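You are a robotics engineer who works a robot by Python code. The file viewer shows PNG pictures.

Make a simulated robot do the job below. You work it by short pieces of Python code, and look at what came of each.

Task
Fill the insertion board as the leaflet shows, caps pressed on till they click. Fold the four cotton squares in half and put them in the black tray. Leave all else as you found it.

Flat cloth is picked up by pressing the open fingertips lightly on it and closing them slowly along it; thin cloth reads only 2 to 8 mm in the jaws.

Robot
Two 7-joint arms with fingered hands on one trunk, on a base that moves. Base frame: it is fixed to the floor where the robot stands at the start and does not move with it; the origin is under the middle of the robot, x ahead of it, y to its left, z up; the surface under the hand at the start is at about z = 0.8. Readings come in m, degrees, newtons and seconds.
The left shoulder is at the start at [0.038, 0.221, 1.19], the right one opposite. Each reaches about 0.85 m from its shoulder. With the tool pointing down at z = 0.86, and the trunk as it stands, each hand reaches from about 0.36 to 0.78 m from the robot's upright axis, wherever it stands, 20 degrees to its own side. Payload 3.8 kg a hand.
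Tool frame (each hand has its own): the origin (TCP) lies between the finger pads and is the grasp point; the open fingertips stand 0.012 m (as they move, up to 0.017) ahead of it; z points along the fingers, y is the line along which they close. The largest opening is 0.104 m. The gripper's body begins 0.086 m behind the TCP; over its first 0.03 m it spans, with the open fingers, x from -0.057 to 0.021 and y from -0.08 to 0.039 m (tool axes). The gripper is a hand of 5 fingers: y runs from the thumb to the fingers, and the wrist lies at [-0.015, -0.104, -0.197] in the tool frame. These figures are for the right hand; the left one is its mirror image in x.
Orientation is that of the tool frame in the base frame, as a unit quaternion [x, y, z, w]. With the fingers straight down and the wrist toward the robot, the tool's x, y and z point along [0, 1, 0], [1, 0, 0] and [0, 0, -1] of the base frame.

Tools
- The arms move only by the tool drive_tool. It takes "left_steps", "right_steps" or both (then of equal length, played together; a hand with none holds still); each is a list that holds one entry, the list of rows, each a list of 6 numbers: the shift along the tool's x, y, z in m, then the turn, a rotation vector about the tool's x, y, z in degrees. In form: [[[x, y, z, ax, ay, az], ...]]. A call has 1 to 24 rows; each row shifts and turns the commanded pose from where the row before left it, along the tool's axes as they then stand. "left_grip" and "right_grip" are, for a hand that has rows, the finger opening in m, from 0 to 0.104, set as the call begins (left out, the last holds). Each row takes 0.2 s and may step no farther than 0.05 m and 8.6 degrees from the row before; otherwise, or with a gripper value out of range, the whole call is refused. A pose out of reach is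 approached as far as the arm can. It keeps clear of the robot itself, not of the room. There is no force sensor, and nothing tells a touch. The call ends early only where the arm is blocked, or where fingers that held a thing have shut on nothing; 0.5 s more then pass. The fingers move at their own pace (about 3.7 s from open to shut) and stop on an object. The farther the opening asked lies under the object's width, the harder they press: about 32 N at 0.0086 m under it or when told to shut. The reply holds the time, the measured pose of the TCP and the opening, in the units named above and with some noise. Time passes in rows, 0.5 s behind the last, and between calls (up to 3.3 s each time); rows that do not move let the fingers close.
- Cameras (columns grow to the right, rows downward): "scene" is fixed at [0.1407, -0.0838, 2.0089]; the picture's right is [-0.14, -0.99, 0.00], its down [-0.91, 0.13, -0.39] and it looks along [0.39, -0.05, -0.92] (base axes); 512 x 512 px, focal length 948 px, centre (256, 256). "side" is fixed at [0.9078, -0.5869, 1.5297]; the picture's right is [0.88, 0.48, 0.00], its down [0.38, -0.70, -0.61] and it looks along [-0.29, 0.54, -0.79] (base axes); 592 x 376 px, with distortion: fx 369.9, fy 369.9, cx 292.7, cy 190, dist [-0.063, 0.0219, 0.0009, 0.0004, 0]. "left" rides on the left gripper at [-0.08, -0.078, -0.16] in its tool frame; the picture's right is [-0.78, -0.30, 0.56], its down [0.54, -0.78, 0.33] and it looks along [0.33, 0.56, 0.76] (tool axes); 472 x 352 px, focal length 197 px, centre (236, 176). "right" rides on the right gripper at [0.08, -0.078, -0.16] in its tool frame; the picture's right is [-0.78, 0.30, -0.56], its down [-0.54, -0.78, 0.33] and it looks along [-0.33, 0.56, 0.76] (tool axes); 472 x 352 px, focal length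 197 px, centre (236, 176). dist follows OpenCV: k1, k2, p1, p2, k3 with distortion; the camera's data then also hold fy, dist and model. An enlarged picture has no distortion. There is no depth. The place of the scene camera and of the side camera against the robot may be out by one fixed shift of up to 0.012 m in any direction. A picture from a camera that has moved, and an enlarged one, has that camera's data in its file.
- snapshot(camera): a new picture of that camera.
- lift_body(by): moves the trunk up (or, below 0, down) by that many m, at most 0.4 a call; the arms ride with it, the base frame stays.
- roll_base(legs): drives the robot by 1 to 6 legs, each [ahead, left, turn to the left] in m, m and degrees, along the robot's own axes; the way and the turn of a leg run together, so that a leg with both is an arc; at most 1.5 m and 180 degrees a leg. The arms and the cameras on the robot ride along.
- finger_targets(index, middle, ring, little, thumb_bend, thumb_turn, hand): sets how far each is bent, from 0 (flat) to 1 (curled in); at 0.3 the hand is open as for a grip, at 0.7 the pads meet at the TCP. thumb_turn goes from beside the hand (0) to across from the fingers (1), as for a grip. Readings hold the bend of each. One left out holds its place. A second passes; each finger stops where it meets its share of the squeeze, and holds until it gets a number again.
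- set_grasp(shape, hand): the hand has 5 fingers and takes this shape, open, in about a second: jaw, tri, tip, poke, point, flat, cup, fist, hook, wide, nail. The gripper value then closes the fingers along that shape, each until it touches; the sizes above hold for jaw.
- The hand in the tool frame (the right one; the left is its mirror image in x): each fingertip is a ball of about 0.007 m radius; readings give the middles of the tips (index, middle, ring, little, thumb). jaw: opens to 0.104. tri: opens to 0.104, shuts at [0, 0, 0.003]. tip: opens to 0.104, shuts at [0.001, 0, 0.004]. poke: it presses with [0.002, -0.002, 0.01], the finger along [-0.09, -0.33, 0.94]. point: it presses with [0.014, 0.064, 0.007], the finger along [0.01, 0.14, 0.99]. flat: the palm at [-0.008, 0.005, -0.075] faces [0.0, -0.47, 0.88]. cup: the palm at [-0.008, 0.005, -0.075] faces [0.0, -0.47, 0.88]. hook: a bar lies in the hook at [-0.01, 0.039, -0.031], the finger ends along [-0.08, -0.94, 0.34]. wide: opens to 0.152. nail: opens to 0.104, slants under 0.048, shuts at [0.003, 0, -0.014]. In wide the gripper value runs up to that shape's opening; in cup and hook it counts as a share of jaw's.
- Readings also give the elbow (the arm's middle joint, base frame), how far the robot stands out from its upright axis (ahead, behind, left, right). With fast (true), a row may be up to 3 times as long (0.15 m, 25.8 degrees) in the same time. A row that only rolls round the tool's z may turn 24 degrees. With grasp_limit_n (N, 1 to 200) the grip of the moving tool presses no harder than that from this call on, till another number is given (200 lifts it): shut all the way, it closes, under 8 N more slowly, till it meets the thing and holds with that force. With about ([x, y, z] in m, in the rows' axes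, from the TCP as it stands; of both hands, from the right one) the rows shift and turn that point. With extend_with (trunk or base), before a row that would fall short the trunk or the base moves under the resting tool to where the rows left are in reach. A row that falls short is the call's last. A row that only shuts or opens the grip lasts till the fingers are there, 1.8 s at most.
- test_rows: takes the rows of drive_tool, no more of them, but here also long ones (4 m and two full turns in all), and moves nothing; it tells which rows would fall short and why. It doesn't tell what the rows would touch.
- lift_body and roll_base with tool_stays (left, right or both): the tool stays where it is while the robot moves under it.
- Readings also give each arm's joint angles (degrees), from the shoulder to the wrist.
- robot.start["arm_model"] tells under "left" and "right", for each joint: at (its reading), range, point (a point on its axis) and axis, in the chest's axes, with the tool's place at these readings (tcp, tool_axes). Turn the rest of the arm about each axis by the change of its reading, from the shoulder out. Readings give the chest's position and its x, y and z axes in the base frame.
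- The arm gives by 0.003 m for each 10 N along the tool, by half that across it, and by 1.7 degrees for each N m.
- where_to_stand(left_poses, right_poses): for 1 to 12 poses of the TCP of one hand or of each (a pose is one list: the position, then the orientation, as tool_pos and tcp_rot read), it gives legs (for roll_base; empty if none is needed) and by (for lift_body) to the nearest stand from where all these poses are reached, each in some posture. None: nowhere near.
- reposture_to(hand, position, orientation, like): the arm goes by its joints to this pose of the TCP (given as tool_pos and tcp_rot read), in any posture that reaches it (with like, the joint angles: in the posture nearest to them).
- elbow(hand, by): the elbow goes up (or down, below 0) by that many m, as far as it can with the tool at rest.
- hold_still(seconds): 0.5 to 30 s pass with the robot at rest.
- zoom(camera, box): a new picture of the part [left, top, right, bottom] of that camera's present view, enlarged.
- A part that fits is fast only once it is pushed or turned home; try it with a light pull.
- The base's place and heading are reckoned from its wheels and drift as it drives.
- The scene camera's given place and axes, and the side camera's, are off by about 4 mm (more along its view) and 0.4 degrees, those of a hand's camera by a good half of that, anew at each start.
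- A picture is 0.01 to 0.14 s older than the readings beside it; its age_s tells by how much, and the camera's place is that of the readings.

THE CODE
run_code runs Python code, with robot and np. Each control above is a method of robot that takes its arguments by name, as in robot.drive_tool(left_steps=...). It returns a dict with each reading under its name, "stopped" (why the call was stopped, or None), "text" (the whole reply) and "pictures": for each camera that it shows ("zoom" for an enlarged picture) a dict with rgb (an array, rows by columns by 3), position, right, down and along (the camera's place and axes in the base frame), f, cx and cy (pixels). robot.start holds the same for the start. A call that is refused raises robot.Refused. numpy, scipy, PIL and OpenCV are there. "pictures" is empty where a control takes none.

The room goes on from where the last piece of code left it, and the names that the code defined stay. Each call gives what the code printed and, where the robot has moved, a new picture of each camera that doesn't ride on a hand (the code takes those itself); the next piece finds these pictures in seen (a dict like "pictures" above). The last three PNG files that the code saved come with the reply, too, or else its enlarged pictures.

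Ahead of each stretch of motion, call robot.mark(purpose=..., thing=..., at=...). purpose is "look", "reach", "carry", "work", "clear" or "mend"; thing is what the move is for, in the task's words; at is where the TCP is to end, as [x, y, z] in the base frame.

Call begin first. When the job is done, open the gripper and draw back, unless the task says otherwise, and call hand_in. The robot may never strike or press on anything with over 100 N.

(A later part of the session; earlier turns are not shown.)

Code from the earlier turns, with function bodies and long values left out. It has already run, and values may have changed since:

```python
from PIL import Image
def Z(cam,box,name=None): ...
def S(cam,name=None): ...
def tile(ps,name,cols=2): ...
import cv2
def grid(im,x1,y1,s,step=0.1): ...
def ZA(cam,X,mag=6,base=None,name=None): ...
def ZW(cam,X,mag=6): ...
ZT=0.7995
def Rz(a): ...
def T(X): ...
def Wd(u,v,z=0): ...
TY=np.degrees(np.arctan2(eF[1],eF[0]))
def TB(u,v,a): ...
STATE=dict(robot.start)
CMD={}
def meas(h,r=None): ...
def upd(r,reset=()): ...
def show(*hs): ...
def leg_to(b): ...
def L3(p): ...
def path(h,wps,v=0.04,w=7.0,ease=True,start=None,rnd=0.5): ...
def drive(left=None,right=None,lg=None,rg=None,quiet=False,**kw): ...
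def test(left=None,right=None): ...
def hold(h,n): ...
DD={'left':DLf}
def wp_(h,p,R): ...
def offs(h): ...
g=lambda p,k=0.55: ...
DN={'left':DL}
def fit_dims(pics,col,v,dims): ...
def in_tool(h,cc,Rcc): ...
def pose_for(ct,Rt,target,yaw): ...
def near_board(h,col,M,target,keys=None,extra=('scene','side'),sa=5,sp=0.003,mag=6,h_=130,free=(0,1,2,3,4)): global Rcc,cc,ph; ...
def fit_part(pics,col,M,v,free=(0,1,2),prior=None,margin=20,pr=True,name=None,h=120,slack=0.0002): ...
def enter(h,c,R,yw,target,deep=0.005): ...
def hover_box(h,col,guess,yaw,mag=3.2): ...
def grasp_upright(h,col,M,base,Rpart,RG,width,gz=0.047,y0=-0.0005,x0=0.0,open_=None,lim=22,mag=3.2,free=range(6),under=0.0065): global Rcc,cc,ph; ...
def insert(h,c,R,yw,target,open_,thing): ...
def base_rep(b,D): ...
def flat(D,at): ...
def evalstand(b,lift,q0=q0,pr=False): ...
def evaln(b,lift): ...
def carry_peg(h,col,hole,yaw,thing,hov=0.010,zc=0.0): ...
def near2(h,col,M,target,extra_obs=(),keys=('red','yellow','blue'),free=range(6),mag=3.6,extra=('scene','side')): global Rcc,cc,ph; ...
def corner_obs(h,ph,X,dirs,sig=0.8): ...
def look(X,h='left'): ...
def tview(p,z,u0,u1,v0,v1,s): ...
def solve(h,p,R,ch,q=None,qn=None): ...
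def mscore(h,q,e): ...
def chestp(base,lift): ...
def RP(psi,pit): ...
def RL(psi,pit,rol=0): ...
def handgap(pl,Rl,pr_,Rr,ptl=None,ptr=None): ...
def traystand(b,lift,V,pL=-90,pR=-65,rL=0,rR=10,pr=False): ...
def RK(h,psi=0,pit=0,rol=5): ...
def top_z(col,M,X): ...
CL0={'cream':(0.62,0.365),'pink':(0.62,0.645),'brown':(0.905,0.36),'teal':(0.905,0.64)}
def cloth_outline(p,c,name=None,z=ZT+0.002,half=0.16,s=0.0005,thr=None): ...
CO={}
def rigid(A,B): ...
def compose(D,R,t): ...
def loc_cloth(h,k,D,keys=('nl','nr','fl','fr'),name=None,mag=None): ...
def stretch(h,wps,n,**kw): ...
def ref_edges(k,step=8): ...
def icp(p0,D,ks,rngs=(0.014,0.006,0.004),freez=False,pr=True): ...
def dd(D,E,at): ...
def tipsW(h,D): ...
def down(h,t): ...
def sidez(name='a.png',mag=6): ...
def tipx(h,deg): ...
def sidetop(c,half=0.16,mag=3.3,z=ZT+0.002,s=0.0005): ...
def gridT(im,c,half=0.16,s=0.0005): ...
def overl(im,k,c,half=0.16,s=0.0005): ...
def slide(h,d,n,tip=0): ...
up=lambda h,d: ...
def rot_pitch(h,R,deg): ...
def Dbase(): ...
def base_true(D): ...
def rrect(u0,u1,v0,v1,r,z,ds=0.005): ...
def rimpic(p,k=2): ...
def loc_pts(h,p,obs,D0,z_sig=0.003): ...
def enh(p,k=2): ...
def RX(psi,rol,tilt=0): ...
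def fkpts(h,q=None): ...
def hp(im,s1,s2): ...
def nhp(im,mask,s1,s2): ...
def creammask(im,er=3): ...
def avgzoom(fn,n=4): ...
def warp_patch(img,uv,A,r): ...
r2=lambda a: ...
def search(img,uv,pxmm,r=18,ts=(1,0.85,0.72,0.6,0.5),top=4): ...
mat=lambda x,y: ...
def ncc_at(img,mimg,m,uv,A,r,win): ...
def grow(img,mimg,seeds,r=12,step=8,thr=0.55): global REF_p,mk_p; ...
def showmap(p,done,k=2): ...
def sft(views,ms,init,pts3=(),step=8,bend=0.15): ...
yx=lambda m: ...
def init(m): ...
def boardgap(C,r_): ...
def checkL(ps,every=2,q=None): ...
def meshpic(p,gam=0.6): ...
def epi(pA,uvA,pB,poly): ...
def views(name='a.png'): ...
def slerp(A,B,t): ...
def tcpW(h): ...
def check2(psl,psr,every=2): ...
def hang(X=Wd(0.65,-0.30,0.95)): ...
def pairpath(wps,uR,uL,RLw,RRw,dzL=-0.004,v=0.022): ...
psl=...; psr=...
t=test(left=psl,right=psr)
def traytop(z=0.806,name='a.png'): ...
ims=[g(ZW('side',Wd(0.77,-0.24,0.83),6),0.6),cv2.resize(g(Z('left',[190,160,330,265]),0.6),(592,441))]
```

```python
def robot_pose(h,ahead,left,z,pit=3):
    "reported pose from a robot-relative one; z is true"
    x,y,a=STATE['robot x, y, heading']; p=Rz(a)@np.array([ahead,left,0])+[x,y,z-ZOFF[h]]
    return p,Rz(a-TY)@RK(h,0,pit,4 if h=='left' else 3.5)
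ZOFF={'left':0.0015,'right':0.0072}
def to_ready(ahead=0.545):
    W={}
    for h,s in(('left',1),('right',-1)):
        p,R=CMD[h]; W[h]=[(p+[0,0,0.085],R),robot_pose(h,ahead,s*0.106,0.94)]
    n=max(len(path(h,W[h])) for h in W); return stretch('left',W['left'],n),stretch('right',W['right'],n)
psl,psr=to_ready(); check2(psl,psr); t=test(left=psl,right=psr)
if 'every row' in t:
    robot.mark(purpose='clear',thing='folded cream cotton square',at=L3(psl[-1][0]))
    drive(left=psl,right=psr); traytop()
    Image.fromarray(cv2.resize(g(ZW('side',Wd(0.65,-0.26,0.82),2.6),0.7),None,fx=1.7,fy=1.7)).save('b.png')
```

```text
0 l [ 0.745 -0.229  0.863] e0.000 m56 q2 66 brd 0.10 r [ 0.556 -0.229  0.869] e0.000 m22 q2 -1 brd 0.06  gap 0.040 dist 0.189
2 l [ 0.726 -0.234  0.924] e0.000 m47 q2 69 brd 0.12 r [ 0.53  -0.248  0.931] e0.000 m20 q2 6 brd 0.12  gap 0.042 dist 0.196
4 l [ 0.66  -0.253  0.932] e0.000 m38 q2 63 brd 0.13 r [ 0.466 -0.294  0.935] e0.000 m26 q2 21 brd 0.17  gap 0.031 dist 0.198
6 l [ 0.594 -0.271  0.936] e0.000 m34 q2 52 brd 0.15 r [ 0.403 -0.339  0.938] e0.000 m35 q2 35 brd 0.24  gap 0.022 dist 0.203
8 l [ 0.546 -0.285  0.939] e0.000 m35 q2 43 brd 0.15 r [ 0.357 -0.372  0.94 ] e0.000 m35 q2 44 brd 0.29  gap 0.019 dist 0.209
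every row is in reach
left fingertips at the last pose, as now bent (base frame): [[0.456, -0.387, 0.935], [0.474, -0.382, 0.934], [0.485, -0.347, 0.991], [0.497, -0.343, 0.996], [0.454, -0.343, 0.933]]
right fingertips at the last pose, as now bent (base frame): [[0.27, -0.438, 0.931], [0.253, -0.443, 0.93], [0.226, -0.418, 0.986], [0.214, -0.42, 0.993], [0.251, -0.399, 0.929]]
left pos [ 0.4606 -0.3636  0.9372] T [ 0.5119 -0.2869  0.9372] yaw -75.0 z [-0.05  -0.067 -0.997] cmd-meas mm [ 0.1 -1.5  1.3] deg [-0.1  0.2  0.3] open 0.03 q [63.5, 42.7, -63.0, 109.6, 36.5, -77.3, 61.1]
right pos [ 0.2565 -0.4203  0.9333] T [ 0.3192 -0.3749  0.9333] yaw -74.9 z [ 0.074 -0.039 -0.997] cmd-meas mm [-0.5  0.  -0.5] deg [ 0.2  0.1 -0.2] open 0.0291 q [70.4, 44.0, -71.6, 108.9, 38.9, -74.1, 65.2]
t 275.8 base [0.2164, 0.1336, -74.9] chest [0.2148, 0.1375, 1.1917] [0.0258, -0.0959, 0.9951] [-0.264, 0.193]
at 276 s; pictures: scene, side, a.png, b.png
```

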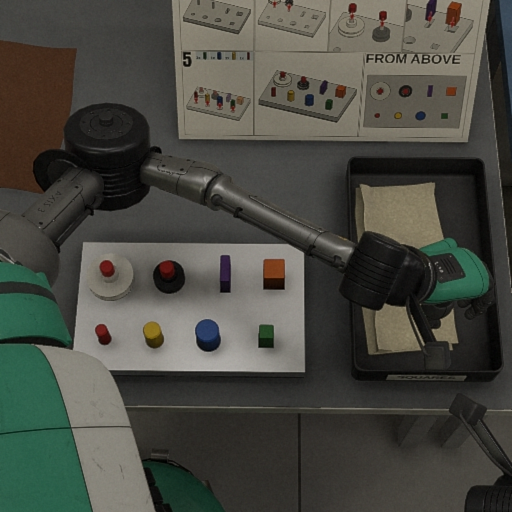

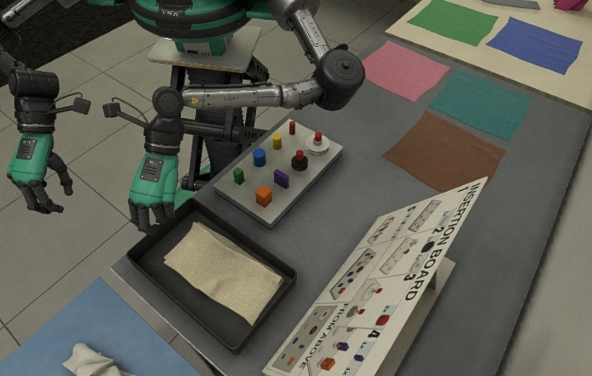

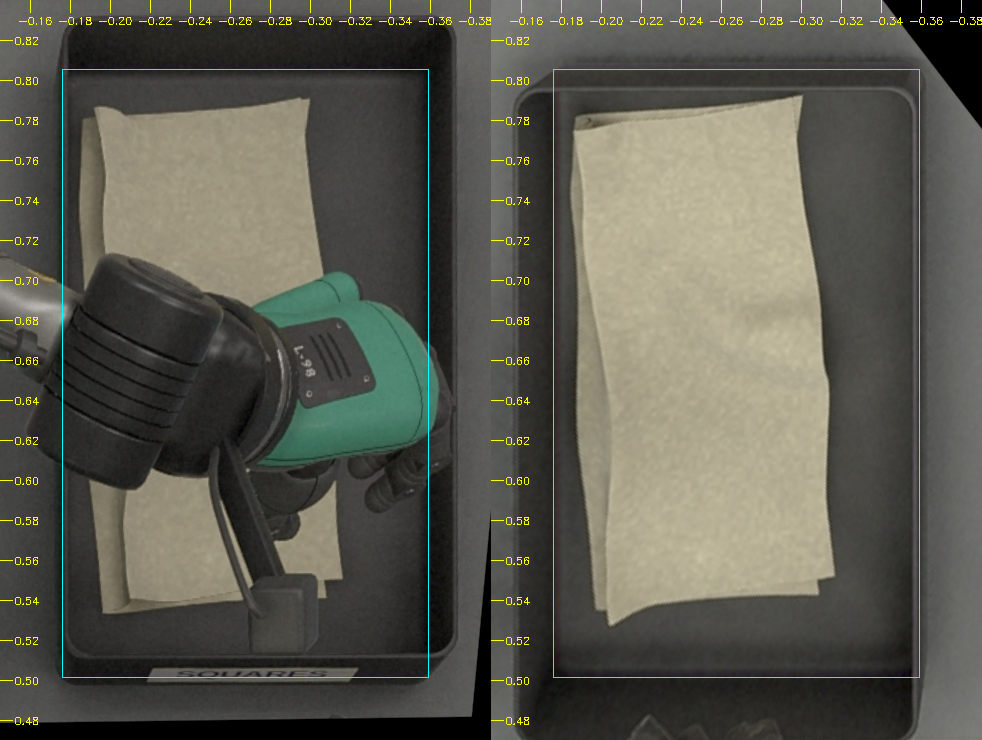

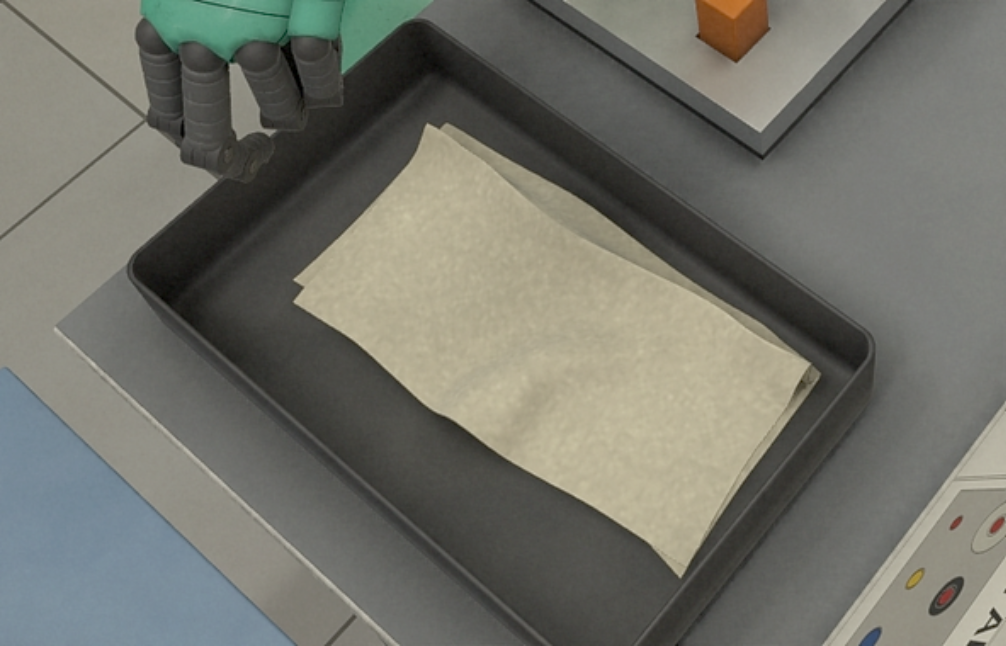

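```python
a=ZW('side',Wd(0.775,-0.21,0.81),9); b=ZW('side',Wd(0.545,-0.22,0.81),9); c_=ZW('scene',Wd(0.545,-0.22,0.81),7); d=S('left')
tile([cv2.resize(g(a,0.7),None,fx=1.4,fy=1.4),cv2.resize(g(b,0.7),None,fx=1.4,fy=1.4),cv2.resize(g(c_,0.6),None,fx=1.04,fy=1.04),cv2.resize(g(d,0.6),None,fx=1.5,fy=1.5)],'a.png',2)
for n,o in(('far crest',[(ZW('side',Wd(0.775,-0.21,0.81),9),None)]),): pass
zp=ZW('side',Wd(0.62,0.645,ZT),3.6); f=cv2.GaussianBlur(tview(zp,ZT+0.002,0.47,0.78,0.49,0.80,0.0005).astype(np.float32).mean(2),(0,0),3)
Image.fromarray(np.clip((f-np.median(f[200:400,200:400]))*14+128,0,255).astype(np.uint8)).save('b.png')
```

```text
at 276 s; pictures: a.png, b.png
```

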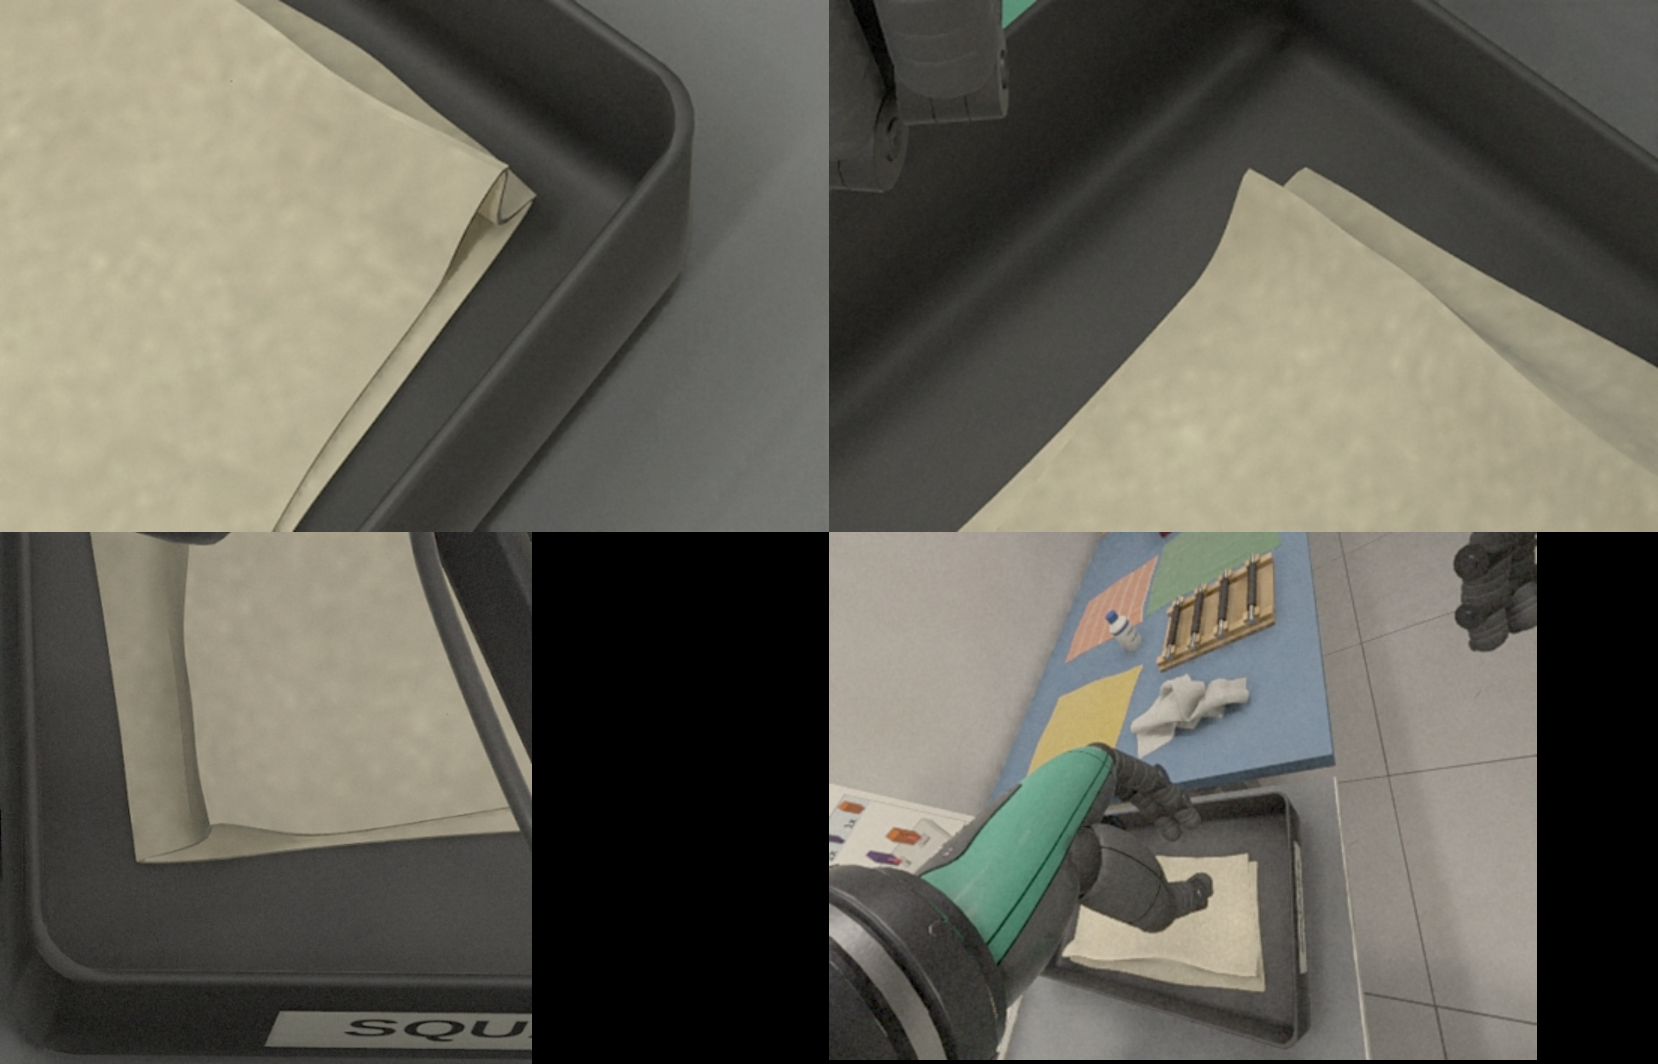

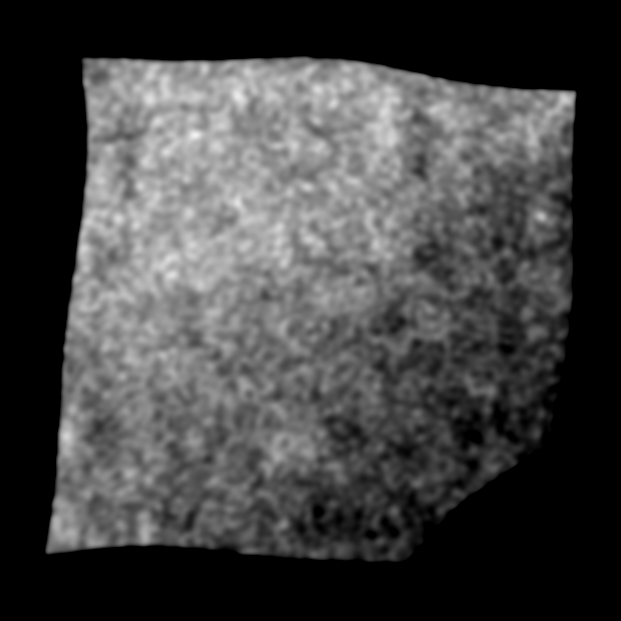

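```python
def midline(k):
    "two ends of the middle line (left, right), from the traced outline"
    UV,cor=CO[k]; ml=(cor['nl']+cor['fl'])/2; mr=(cor['nr']+cor['fr'])/2; e=(ml-mr)/np.linalg.norm(ml-mr); n=np.array([e[1],-e[0]]); c0=(ml+mr)/2
    a=(UV-c0)@e; b=(UV-c0)@n; band=np.abs(b)<0.03; aL=a[band&(a>0)].mean(); aR=a[band&(a<0)].mean()
    off=[ (b[(np.abs(a-x)<0.008)&(b>0.1)].mean()+b[(np.abs(a-x)<0.008)&(b<-0.1)].mean())/2 for x in np.linspace(-0.105,0.105,7)]
    return c0,e,n,aL,aR,np.array(off)
for k in('pink','teal'): c0,e,n,aL,aR,off=midline(k); print(k,c0.round(4),np.degrees(np.arctan2(n[1],n[0])).round(1),round(aL,4),round(aR,4),(off*1000).round(1))
DB=Dbase(); print(base_true(DB))
c0,e,n,aL,aR,off=midline('pink'); cc_=c0+n*0.019+e*(aL+aR)/2; bp=cc_-n*0.545; hd=np.degrees(np.arctan2(n[1],n[0]))
leg=leg_to(base_rep(TB(bp[0],bp[1],hd),DB)); print(bp,hd,leg)
def arc(legs,b0,n=12):
    b=np.array(b0,float); worst=0
    for a,l,t in legs:
        for _ in range(n):
            th=np.radians(b[2]+t/n/2); b+=[(a*np.cos(th)-l*np.sin(th))/n,(a*np.sin(th)+l*np.cos(th))/n,t/n]
            worst=max(worst,b[0]+0.15*np.cos(np.radians(b[2]))+0.13*abs(np.sin(np.radians(b[2]))))
    return b.round(3),'knee gap %.3f'%(0.4614-worst)
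print(arc([leg],base_true(DB)))
```

```text
pink [0.6192 0.6444] -3.8 0.1228 -0.1321 [0.3 3.3 5.9 6.9 6.  4.7 2.2]
teal [0.8994 0.6439] 1.0 0.1222 -0.1308 [1.1 3.5 6.  6.8 6.3 4.6 1.9]
[  0.2116   0.161  -63.8758]
[0.0941 0.6745] -3.7949647757924234 [-0.4016811306493353, 0.3782108293831548, 60.08080662410349]
(array([ 0.094,  0.675, -3.795]), 'knee gap 0.029')
at 276 s; pictures: none, as the robot has not moved
```

```python
robot.mark(purpose='reach',thing='pink cotton square',at=L3(DB.rep(Wd(*(cc_+e*0.105),0.812))))
r=upd(robot.roll_base(legs=[leg]),reset=('left','right')); show('left','right')
def locate(k,others=(),name='a.png'):
    ims=[];c=CL0[k]
    for h in('left','right'):
        p=avgzoom(lambda:S(h),3); D0=DD[h]
        best=None
        for sh in([0,0],[0.015,0],[-0.015,0],[0,0.015],[0,-0.015]):
            D=icp(p,compose(D0,np.eye(3),Wd(*sh)),[k]+list(others),rngs=(0.016,0.012,0.006,0.004),pr=False)
            im=tview(dict(D.pic(p),rgb=p['rgb']),ZT+0.002,c[0]-.16,c[0]+.16,c[1]-.16,c[1]+.16,0.001); gr=np.linalg.norm(np.gradient(cv2.GaussianBlur(im,(0,0),1),axis=(0,1)),axis=(0,3))
            UV=CO[k][0]; sc=np.minimum(gr[((c[0]+.16-UV[:,0])/0.001).astype(int),((c[1]+.16-UV[:,1])/0.001).astype(int)],10).mean()
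            if best is None or sc>best[0]: best=(sc,D)
        D=icp(p,best[1],[k]+list(others),rngs=(0.005,0.004),freez=True); at=D.W(meas(h)[0]); dd(D,D0,at); print('   TCP true',T(at).round(4),'zoff %.4f'%(at[2]-meas(h)[0][2]))
        DN[h]=D; DD[h]=D
        ims.append(overl(tview(dict(D.pic(p),rgb=p['rgb'].astype(np.uint8)),ZT+0.002,c[0]-.16,c[0]+.16,c[1]-.16,c[1]+.16,0.0005),k,c))
    tile(ims,name,2)
locate('pink',['teal'])
```

```text
left pos [0.7556 0.6383 0.9374] T [0.6462 0.7488 0.9374] yaw -13.9 z [ 0.036 -0.076 -0.996] cmd-meas mm [0. 0. 0.] deg [0. 0. 0.] open 0.03 q [63.5, 42.7, -63.0, 109.5, 36.6, -77.2, 61.0]
right pos [0.706  0.4323 0.9334] T [0.6295 0.5376 0.9334] yaw -13.9 z [ 0.067  0.045 -0.997] cmd-meas mm [0. 0. 0.] deg [0. 0. 0.] open 0.0291 q [70.4, 44.0, -71.5, 108.8, 39.0, -74.1, 65.2]
t 279.9 base [0.1998, 0.6654, -13.7] chest [0.1975, 0.6654, 1.1918] [0.0959, -0.0232, 0.9951] [-0.263, 0.193]
icp n 326 med res mm 0.55 bias -0.6 shift mm [  3.5 -13.6   2.4] deg -1.12
   TCP true [0.6479 0.7429 0.9401] zoff 0.0027
icp n 323 med res mm 0.28 bias -0.7 shift mm [ 1.3 -9.3 -1.2] deg -0.83
   TCP true [0.6362 0.5414 0.9397] zoff 0.0063
at 280 s; pictures: scene, side, a.png
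```

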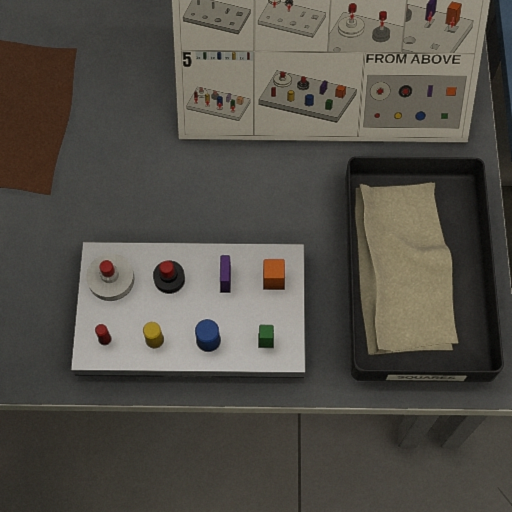

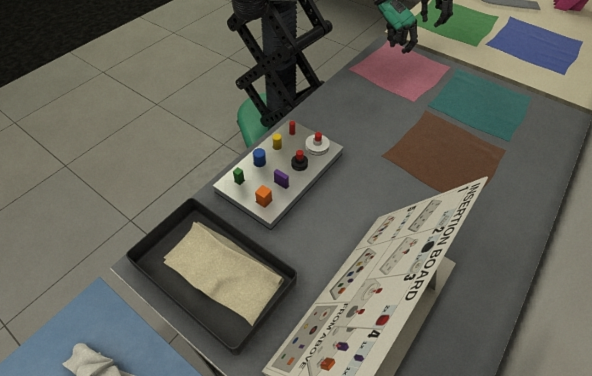

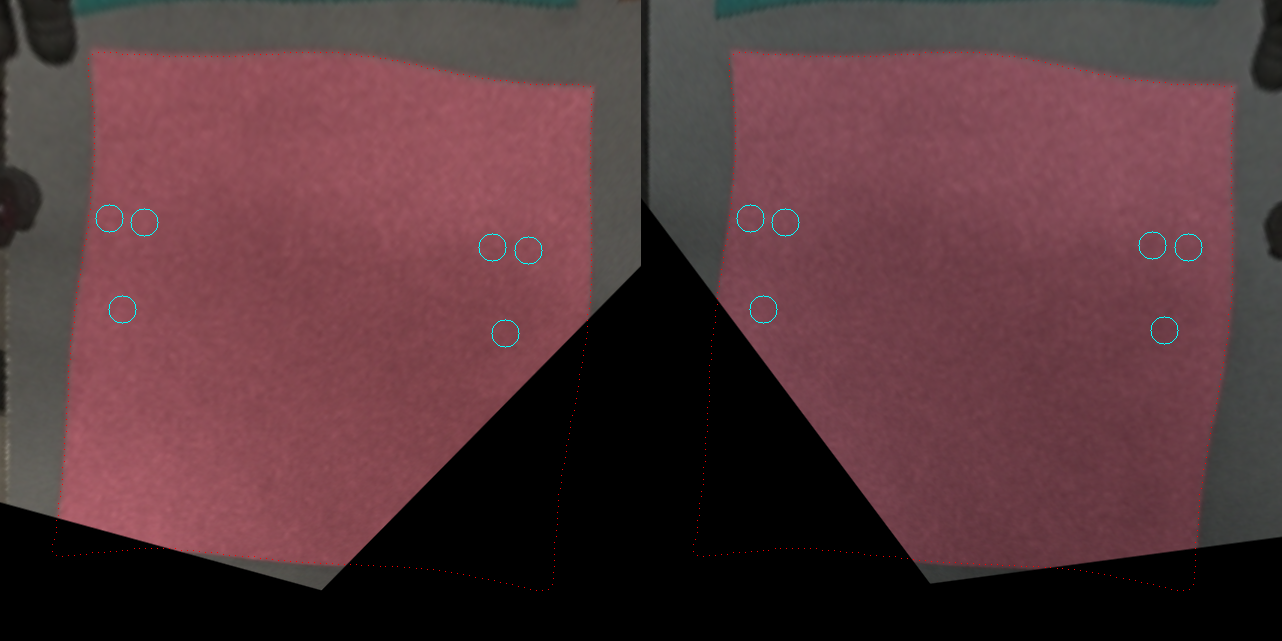

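```python
def press_on(k,w=0.075,ahead=0.018,inset=0.021,zc=0.812,pit=2.5):
    c0,e,n,aL,aR,off=midline(k) if k!='brown' else BROWN; hd=np.degrees(np.arctan2(n[1],n[0])); P={}
    for h,a,o,rol in(('left',aL-inset,off[-1],4),('right',aR+inset,off[0],3.5)):
        p,R=wp_(h,Wd(*(c0+n*(ahead+o)+e*a),zc),RK(h,hd,pit,rol)); p[2]=zc-ZOFF[h]; p=p+offs(h)*[1,1,0]*0.5
        P[h]=[(p+[0,0,0.05],R),(p+[0,0,0.014],R)]; P[h+'f']=[(p+[0,0,0.005],R),(p,R)]
    n_=max(6,max(len(path(h,P[h],v=0.03)) for h in('left','right')))
    return [stretch(h,P[h],n_)+P[h+'f'] for h in('left','right')]
psl,psr=press_on('pink'); check2(psl,psr,4)
robot.mark(purpose='reach',thing='pink cotton square',at=L3(psl[-1][0]))
drive(left=psl,right=psr,lg=0.075,rg=0.075)
print(STATE['left_fingertips'],STATE['right_fingertips'])
for h in('left','right'): print([T(x).round(4) for x in tipsW(h,DN[h])[[0,1,4]]])
sidez()
```

```text
0 l [0.648 0.743 0.927] e0.000 m35 q2 43 brd 0.52 r [0.635 0.54  0.926] e0.000 m36 q2 44 brd 0.26  gap 0.014 dist 0.204
4 l [0.646 0.745 0.837] e0.000 m41 q2 41 brd 0.49 r [0.63  0.532 0.835] e0.000 m41 q2 43 brd 0.25  gap 0.023 dist 0.213
7 l [0.646 0.745 0.813] e0.000 m44 q2 40 brd 0.49 r [0.63  0.532 0.811] e0.000 m44 q2 42 brd 0.24  gap 0.023 dist 0.213
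left pos [0.7543 0.6393 0.8134] T [0.6448 0.7496 0.8134] yaw -13.6 z [ 0.026 -0.081 -0.996] cmd-meas mm [-0.2  1.  -2.9] deg [0.2 0.  0.2] open 0.0738 q [53.6, 40.6, -69.1, 100.5, 25.2, -63.3, 65.2]
right pos [0.6989 0.4238 0.808 ] T [0.6239 0.5281 0.808 ] yaw -14.2 z [ 0.055  0.056 -0.997] cmd-meas mm [-0.4  0.6 -3.2] deg [-0.4 -0.1  0. ] open 0.0741 q [59.5, 42.5, -77.2, 100.4, 27.1, -61.0, 69.7]
t 281.9 base [0.1999, 0.6652, -13.7] chest [0.197, 0.6648, 1.1916] [0.095, -0.0235, 0.9952] [-0.263, 0.193]
[[-0.0089, 0.0435, 0.0044], [0.0079, 0.0439, 0.0033], [0.0249, -0.007, -0.0559], [0.0378, -0.0081, -0.0621], [-0.0002, -0.0465, 0.0029]] [[0.0086, 0.0437, 0.0042], [-0.0091, 0.0436, 0.0042], [-0.0251, -0.0072, -0.0551], [-0.037, -0.0081, -0.0625], [-0.0004, -0.0456, 0.0022]]
[array([0.6894, 0.7316, 0.8143]), array([0.6909, 0.7484, 0.8141]), array([0.6002, 0.7463, 0.8111])]
[array([0.6751, 0.5375, 0.8124]), array([0.6738, 0.5199, 0.8112]), array([0.5854, 0.5347, 0.8103])]
at 282 s; pictures: scene, side, a.png
```

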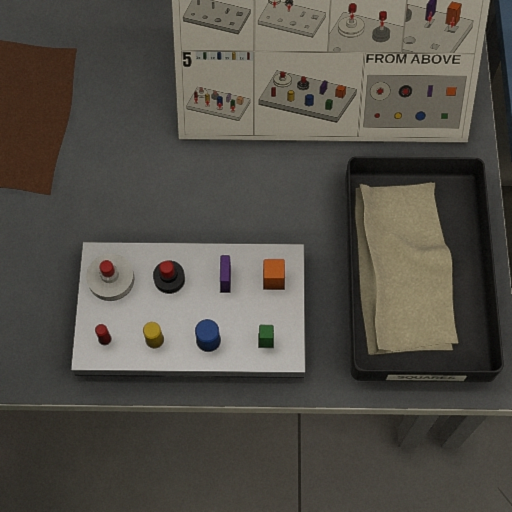

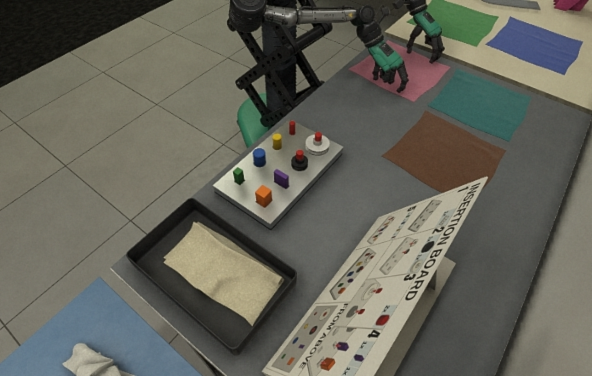

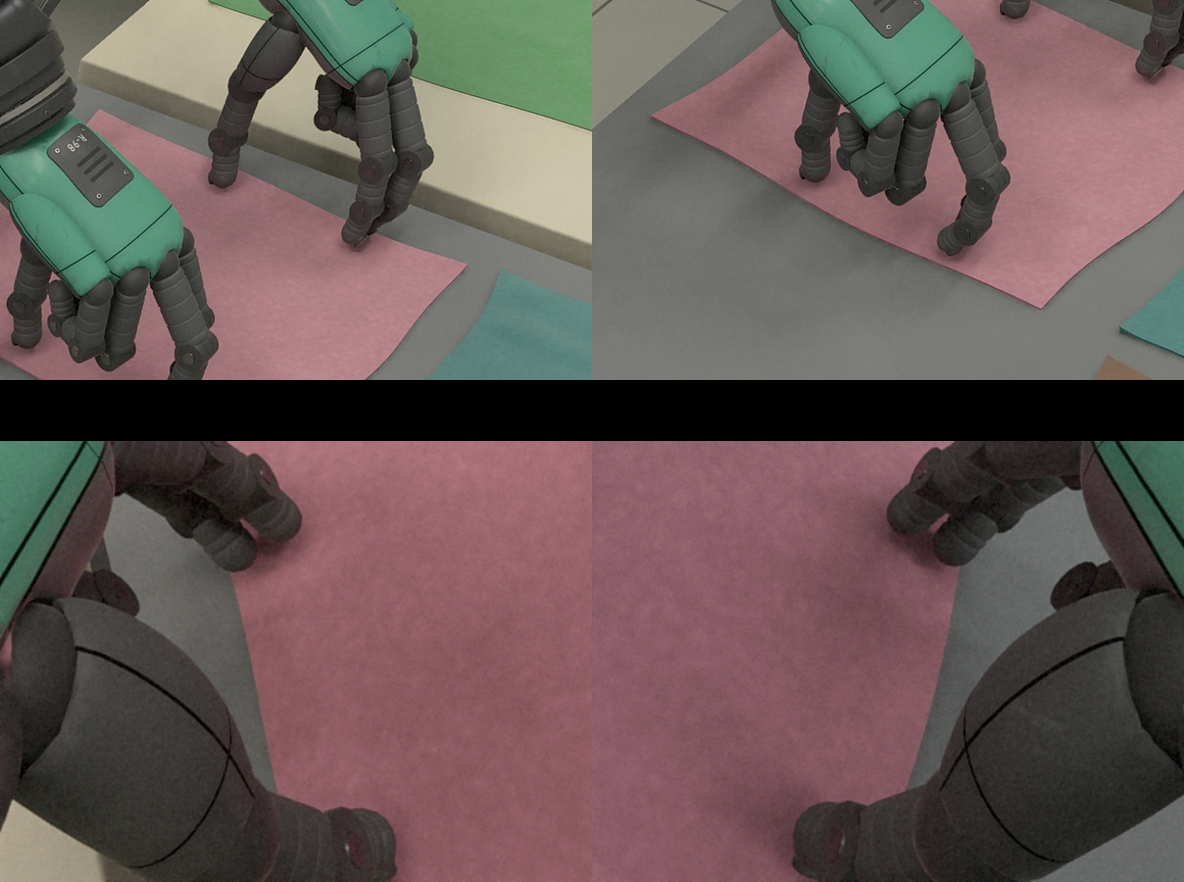

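```python
def shut(sink=0.0015,n=14):
    P={h:[up(h,-sink*min(1,(k+1)/(n-3))) for k in range(n)] for h in('left','right')}
    drive(left=P['left'],right=P['right'],lg=0.0,rg=0.0,grasp_limit_n=32); print(STATE['left_fingertips'],STATE['right_fingertips'])
robot.mark(purpose='work',thing='pink cotton square',at=L3(CMD['left'][0]))
shut()
def pinchviews(k):
    ims=[]
    for h in('left','right'): ims.append(g(ZW('side',DN[h].W(meas(h)[0]),8),0.6))
    for h in('left','right'):
        z=ZA(h,meas(h)[0],5,S(h)); ims.append(cv2.resize(g(z,0.55),(592,441)))
    tile(ims,'b.png',2); c=CL0[k]
    Image.fromarray(cv2.resize(gridT(overl(sidetop(c),k,c),c),None,fx=1.4,fy=1.4)).save('a.png')
pinchviews('pink')
```

```text
left pos [0.7539 0.6394 0.8102] T [0.6444 0.7496 0.8102] yaw -13.6 z [ 0.026 -0.081 -0.996] cmd-meas mm [ 0.2  0.9 -1.2] deg [0.2 0.  0.2] open 0.0 q [53.3, 40.6, -69.2, 100.5, 24.8, -63.2, 65.3]
right pos [0.6982 0.4243 0.8042] T [0.6231 0.5285 0.8042] yaw -14.2 z [ 0.055  0.056 -0.997] cmd-meas mm [ 0.3  0.1 -0.9] deg [-0.4 -0.1  0. ] open 0.0 q [59.2, 42.4, -77.4, 100.3, 26.5, -60.8, 70.0]
t 287.8 base [0.1999, 0.6652, -13.7] chest [0.1978, 0.6645, 1.1915] [0.0958, -0.0237, 0.9951] [-0.263, 0.193]
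[[-0.007, -0.0047, 0.0011], [0.011, -0.0137, -0.005], [0.0256, -0.0037, -0.066], [0.0364, -0.0058, -0.0709], [-0.0008, -0.0117, -0.0002]] [[0.0076, -0.0054, 0.002], [-0.011, -0.014, -0.0037], [-0.025, -0.0056, -0.0652], [-0.0373, -0.0062, -0.0696], [0.0007, -0.0108, -0.0012]]
at 288 s; pictures: scene, side, b.png, a.png
```

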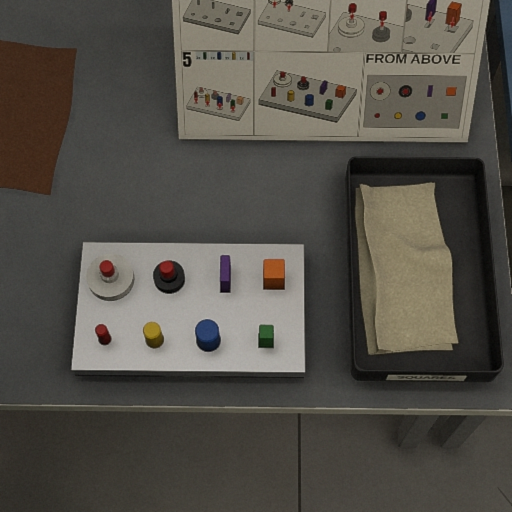

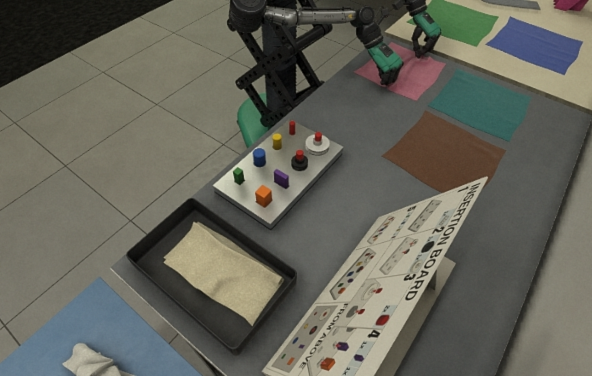

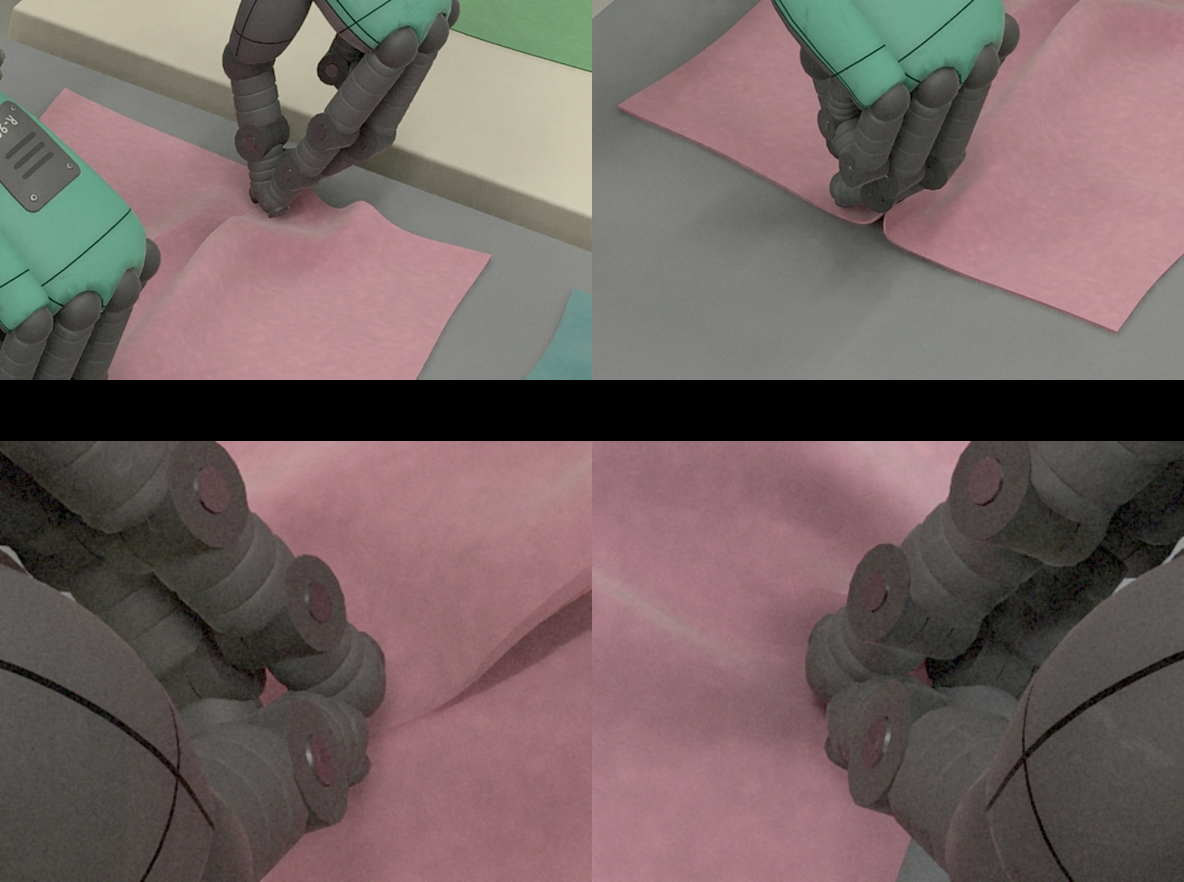

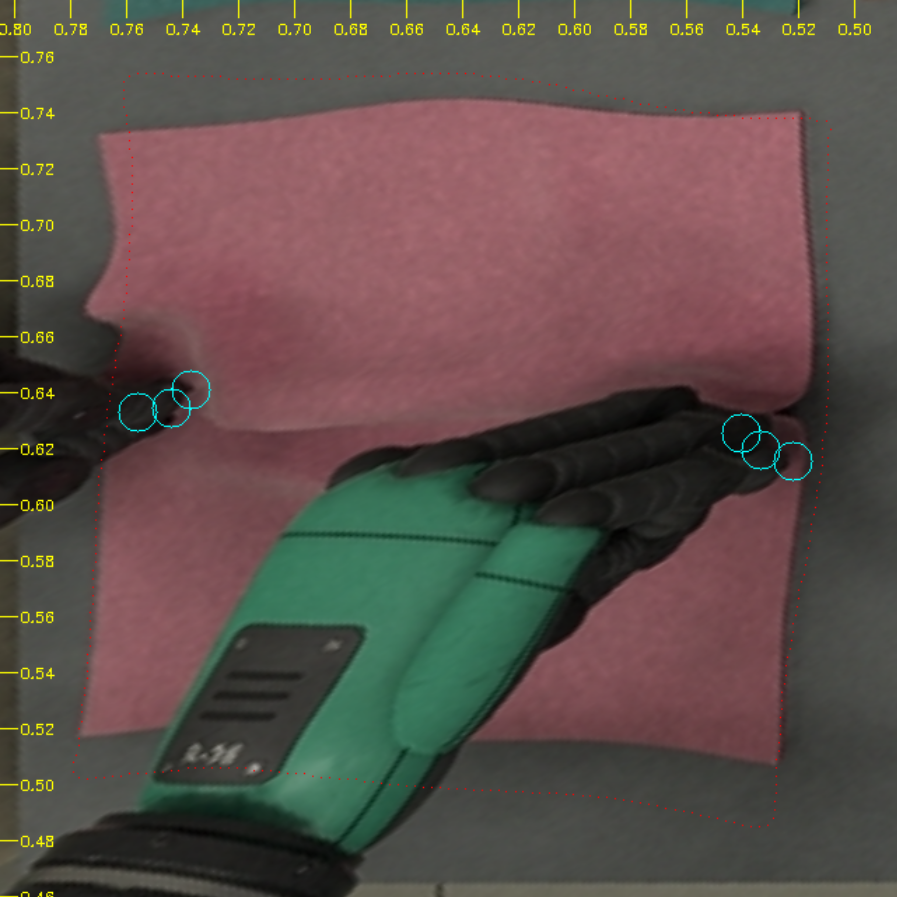

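```python
zs_=(0.005,0.012,0.02,0.027)
robot.mark(purpose='work',thing='pink cotton square',at=L3(CMD['left'][0]+[0,0,0.027]))
drive(left=[up('left',z) for z in zs_],right=[up('right',z) for z in zs_])
print(STATE['left_fingertips'],STATE['right_fingertips']); pinchviews('pink')
```

```text
left pos [0.7546 0.6393 0.8361] T [0.6451 0.7497 0.8361] yaw -13.6 z [ 0.025 -0.08  -0.997] cmd-meas mm [-0.5  1.  -0.1] deg [ 0.1 -0.1  0.2] open 0.0012 q [54.8, 41.5, -67.6, 103.1, 27.1, -66.2, 64.2]
right pos [0.699  0.4236 0.8309] T [0.624  0.5279 0.8309] yaw -14.2 z [ 0.058  0.055 -0.997] cmd-meas mm [-0.5  0.8 -0.6] deg [-0.4  0.1  0. ] open 0.0012 q [60.9, 43.6, -75.7, 103.2, 29.0, -63.7, 68.7]
t 289.1 base [0.1999, 0.6652, -13.7] chest [0.1984, 0.6647, 1.1916] [0.0963, -0.0238, 0.9951] [-0.263, 0.193]
[[-0.0077, -0.003, 0.0023], [0.0101, -0.012, -0.0049], [0.0256, -0.0037, -0.066], [0.0364, -0.0058, -0.0709], [-0.0008, -0.01, -0.0002]] [[0.0059, -0.0012, 0.0027], [-0.0111, -0.0111, -0.0038], [-0.0253, -0.0043, -0.0667], [-0.0362, -0.0049, -0.0718], [0.0014, -0.0085, -0.0013]]
at 289 s; pictures: scene, side, b.png, a.png
```

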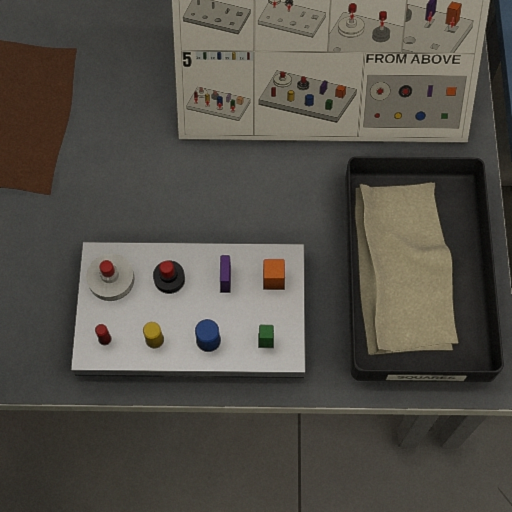

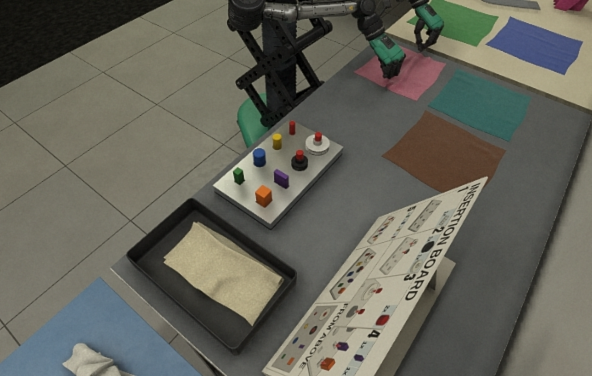

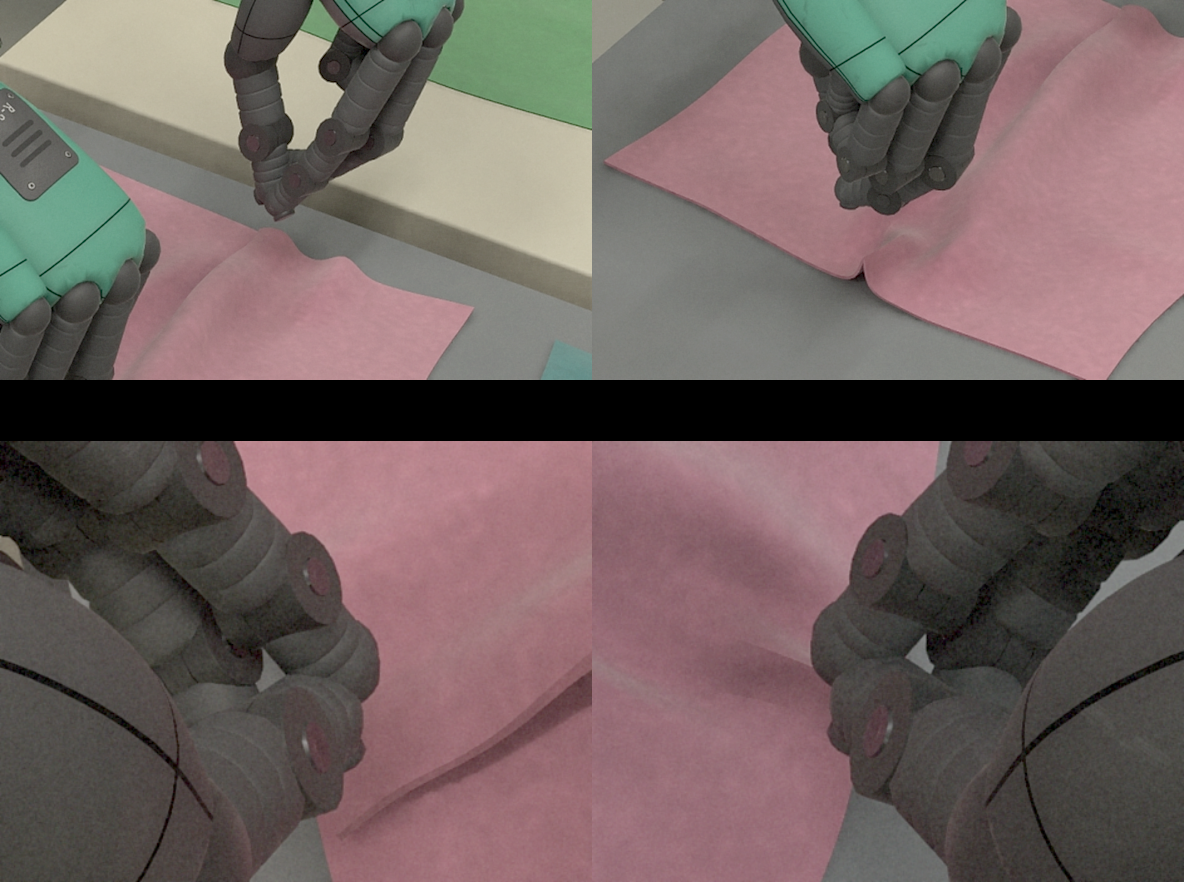

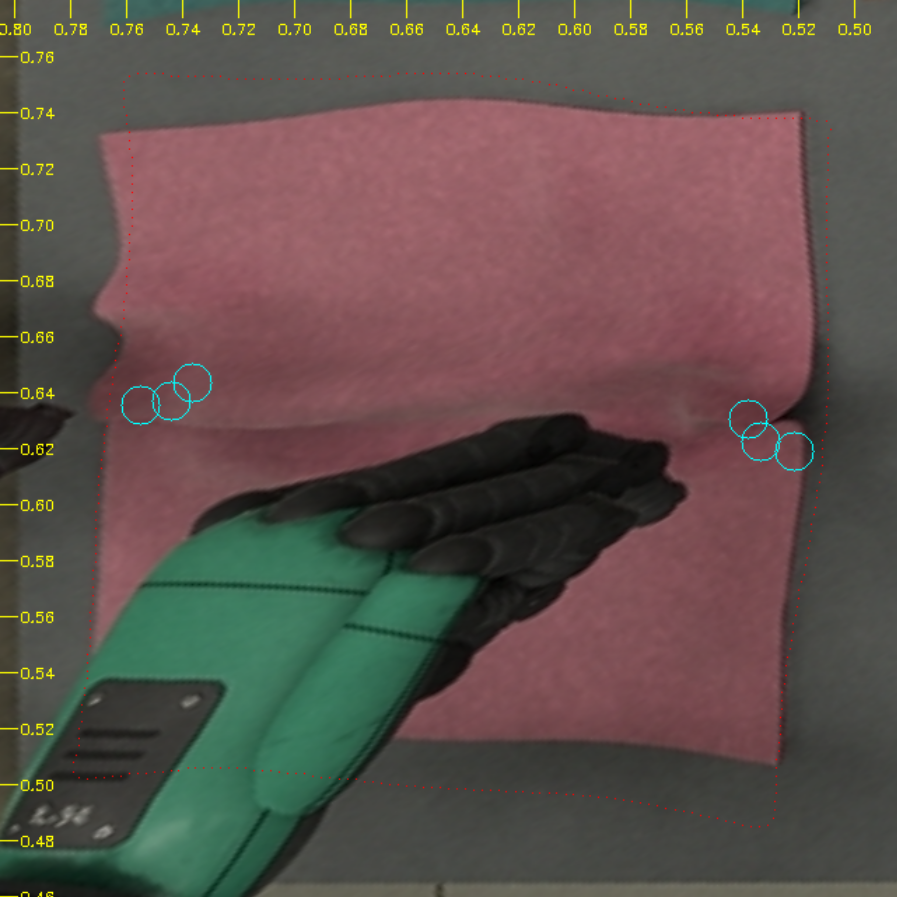

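```python
hd=-3.0; P={}
for h,uv,rol,pit,zc in(('left',(0.637,0.743),3.5,0.5,0.8092),('right',(0.633,0.538),3.0,1.1,0.8098)):
    p,R=wp_(h,Wd(*uv,zc),RK(h,hd,pit,rol)); p[2]=zc-ZOFF[h]; p=p+offs(h)*[1,1,0]*0.5; p0,R0=CMD[h]
    P[h]=[(p0+(np.r_[p[:2],p0[2]]-p0)*k/9,slerp(R0,R,k/9)) for k in range(1,10)]+[(p+[0,0,z],R) for z in(0.024,0.016,0.009,0.004,0.0)]
robot.mark(purpose='mend',thing='pink cotton square',at=L3(P['left'][-1][0]))
drive(left=P['left'],right=P['right'],lg=0.075,rg=0.075)
print(STATE['left_fingertips'],STATE['right_fingertips'])
pinchviews('pink')
```

```text
left pos [0.7453 0.64   0.8123] T [0.6358 0.7489 0.8123] yaw -12.6 z [ 0.003 -0.062 -0.998] cmd-meas mm [-0.7  0.7 -4.6] deg [ 0.   0.5 -0.3] open 0.0741 q [53.0, 39.9, -68.4, 101.2, 25.3, -66.5, 65.3]
right pos [0.7007 0.4306 0.8067] T [0.6246 0.5351 0.8067] yaw -13.3 z [ 0.026  0.051 -0.998] cmd-meas mm [ 1.3 -0.6 -4.1] deg [-0.3 -0.3  0.1] open 0.0684 q [60.8, 40.9, -77.9, 98.8, 29.2, -61.8, 68.0]
t 292.6 base [0.1998, 0.6652, -13.7] chest [0.1961, 0.6649, 1.1912] [0.0947, -0.0235, 0.9952] [-0.263, 0.193]
[[-0.0083, 0.0443, 0.0046], [0.0092, 0.045, 0.0039], [0.0249, -0.0068, -0.0558], [0.0352, -0.0083, -0.0626], [-0.0001, -0.0457, 0.0034]] [[0.0085, 0.0399, 0.0038], [-0.0089, 0.0398, 0.003], [-0.0242, -0.0066, -0.0578], [-0.0358, -0.0084, -0.0645], [-0.0001, -0.0423, 0.0033]]
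at 293 s; pictures: scene, side, b.png, a.png
```

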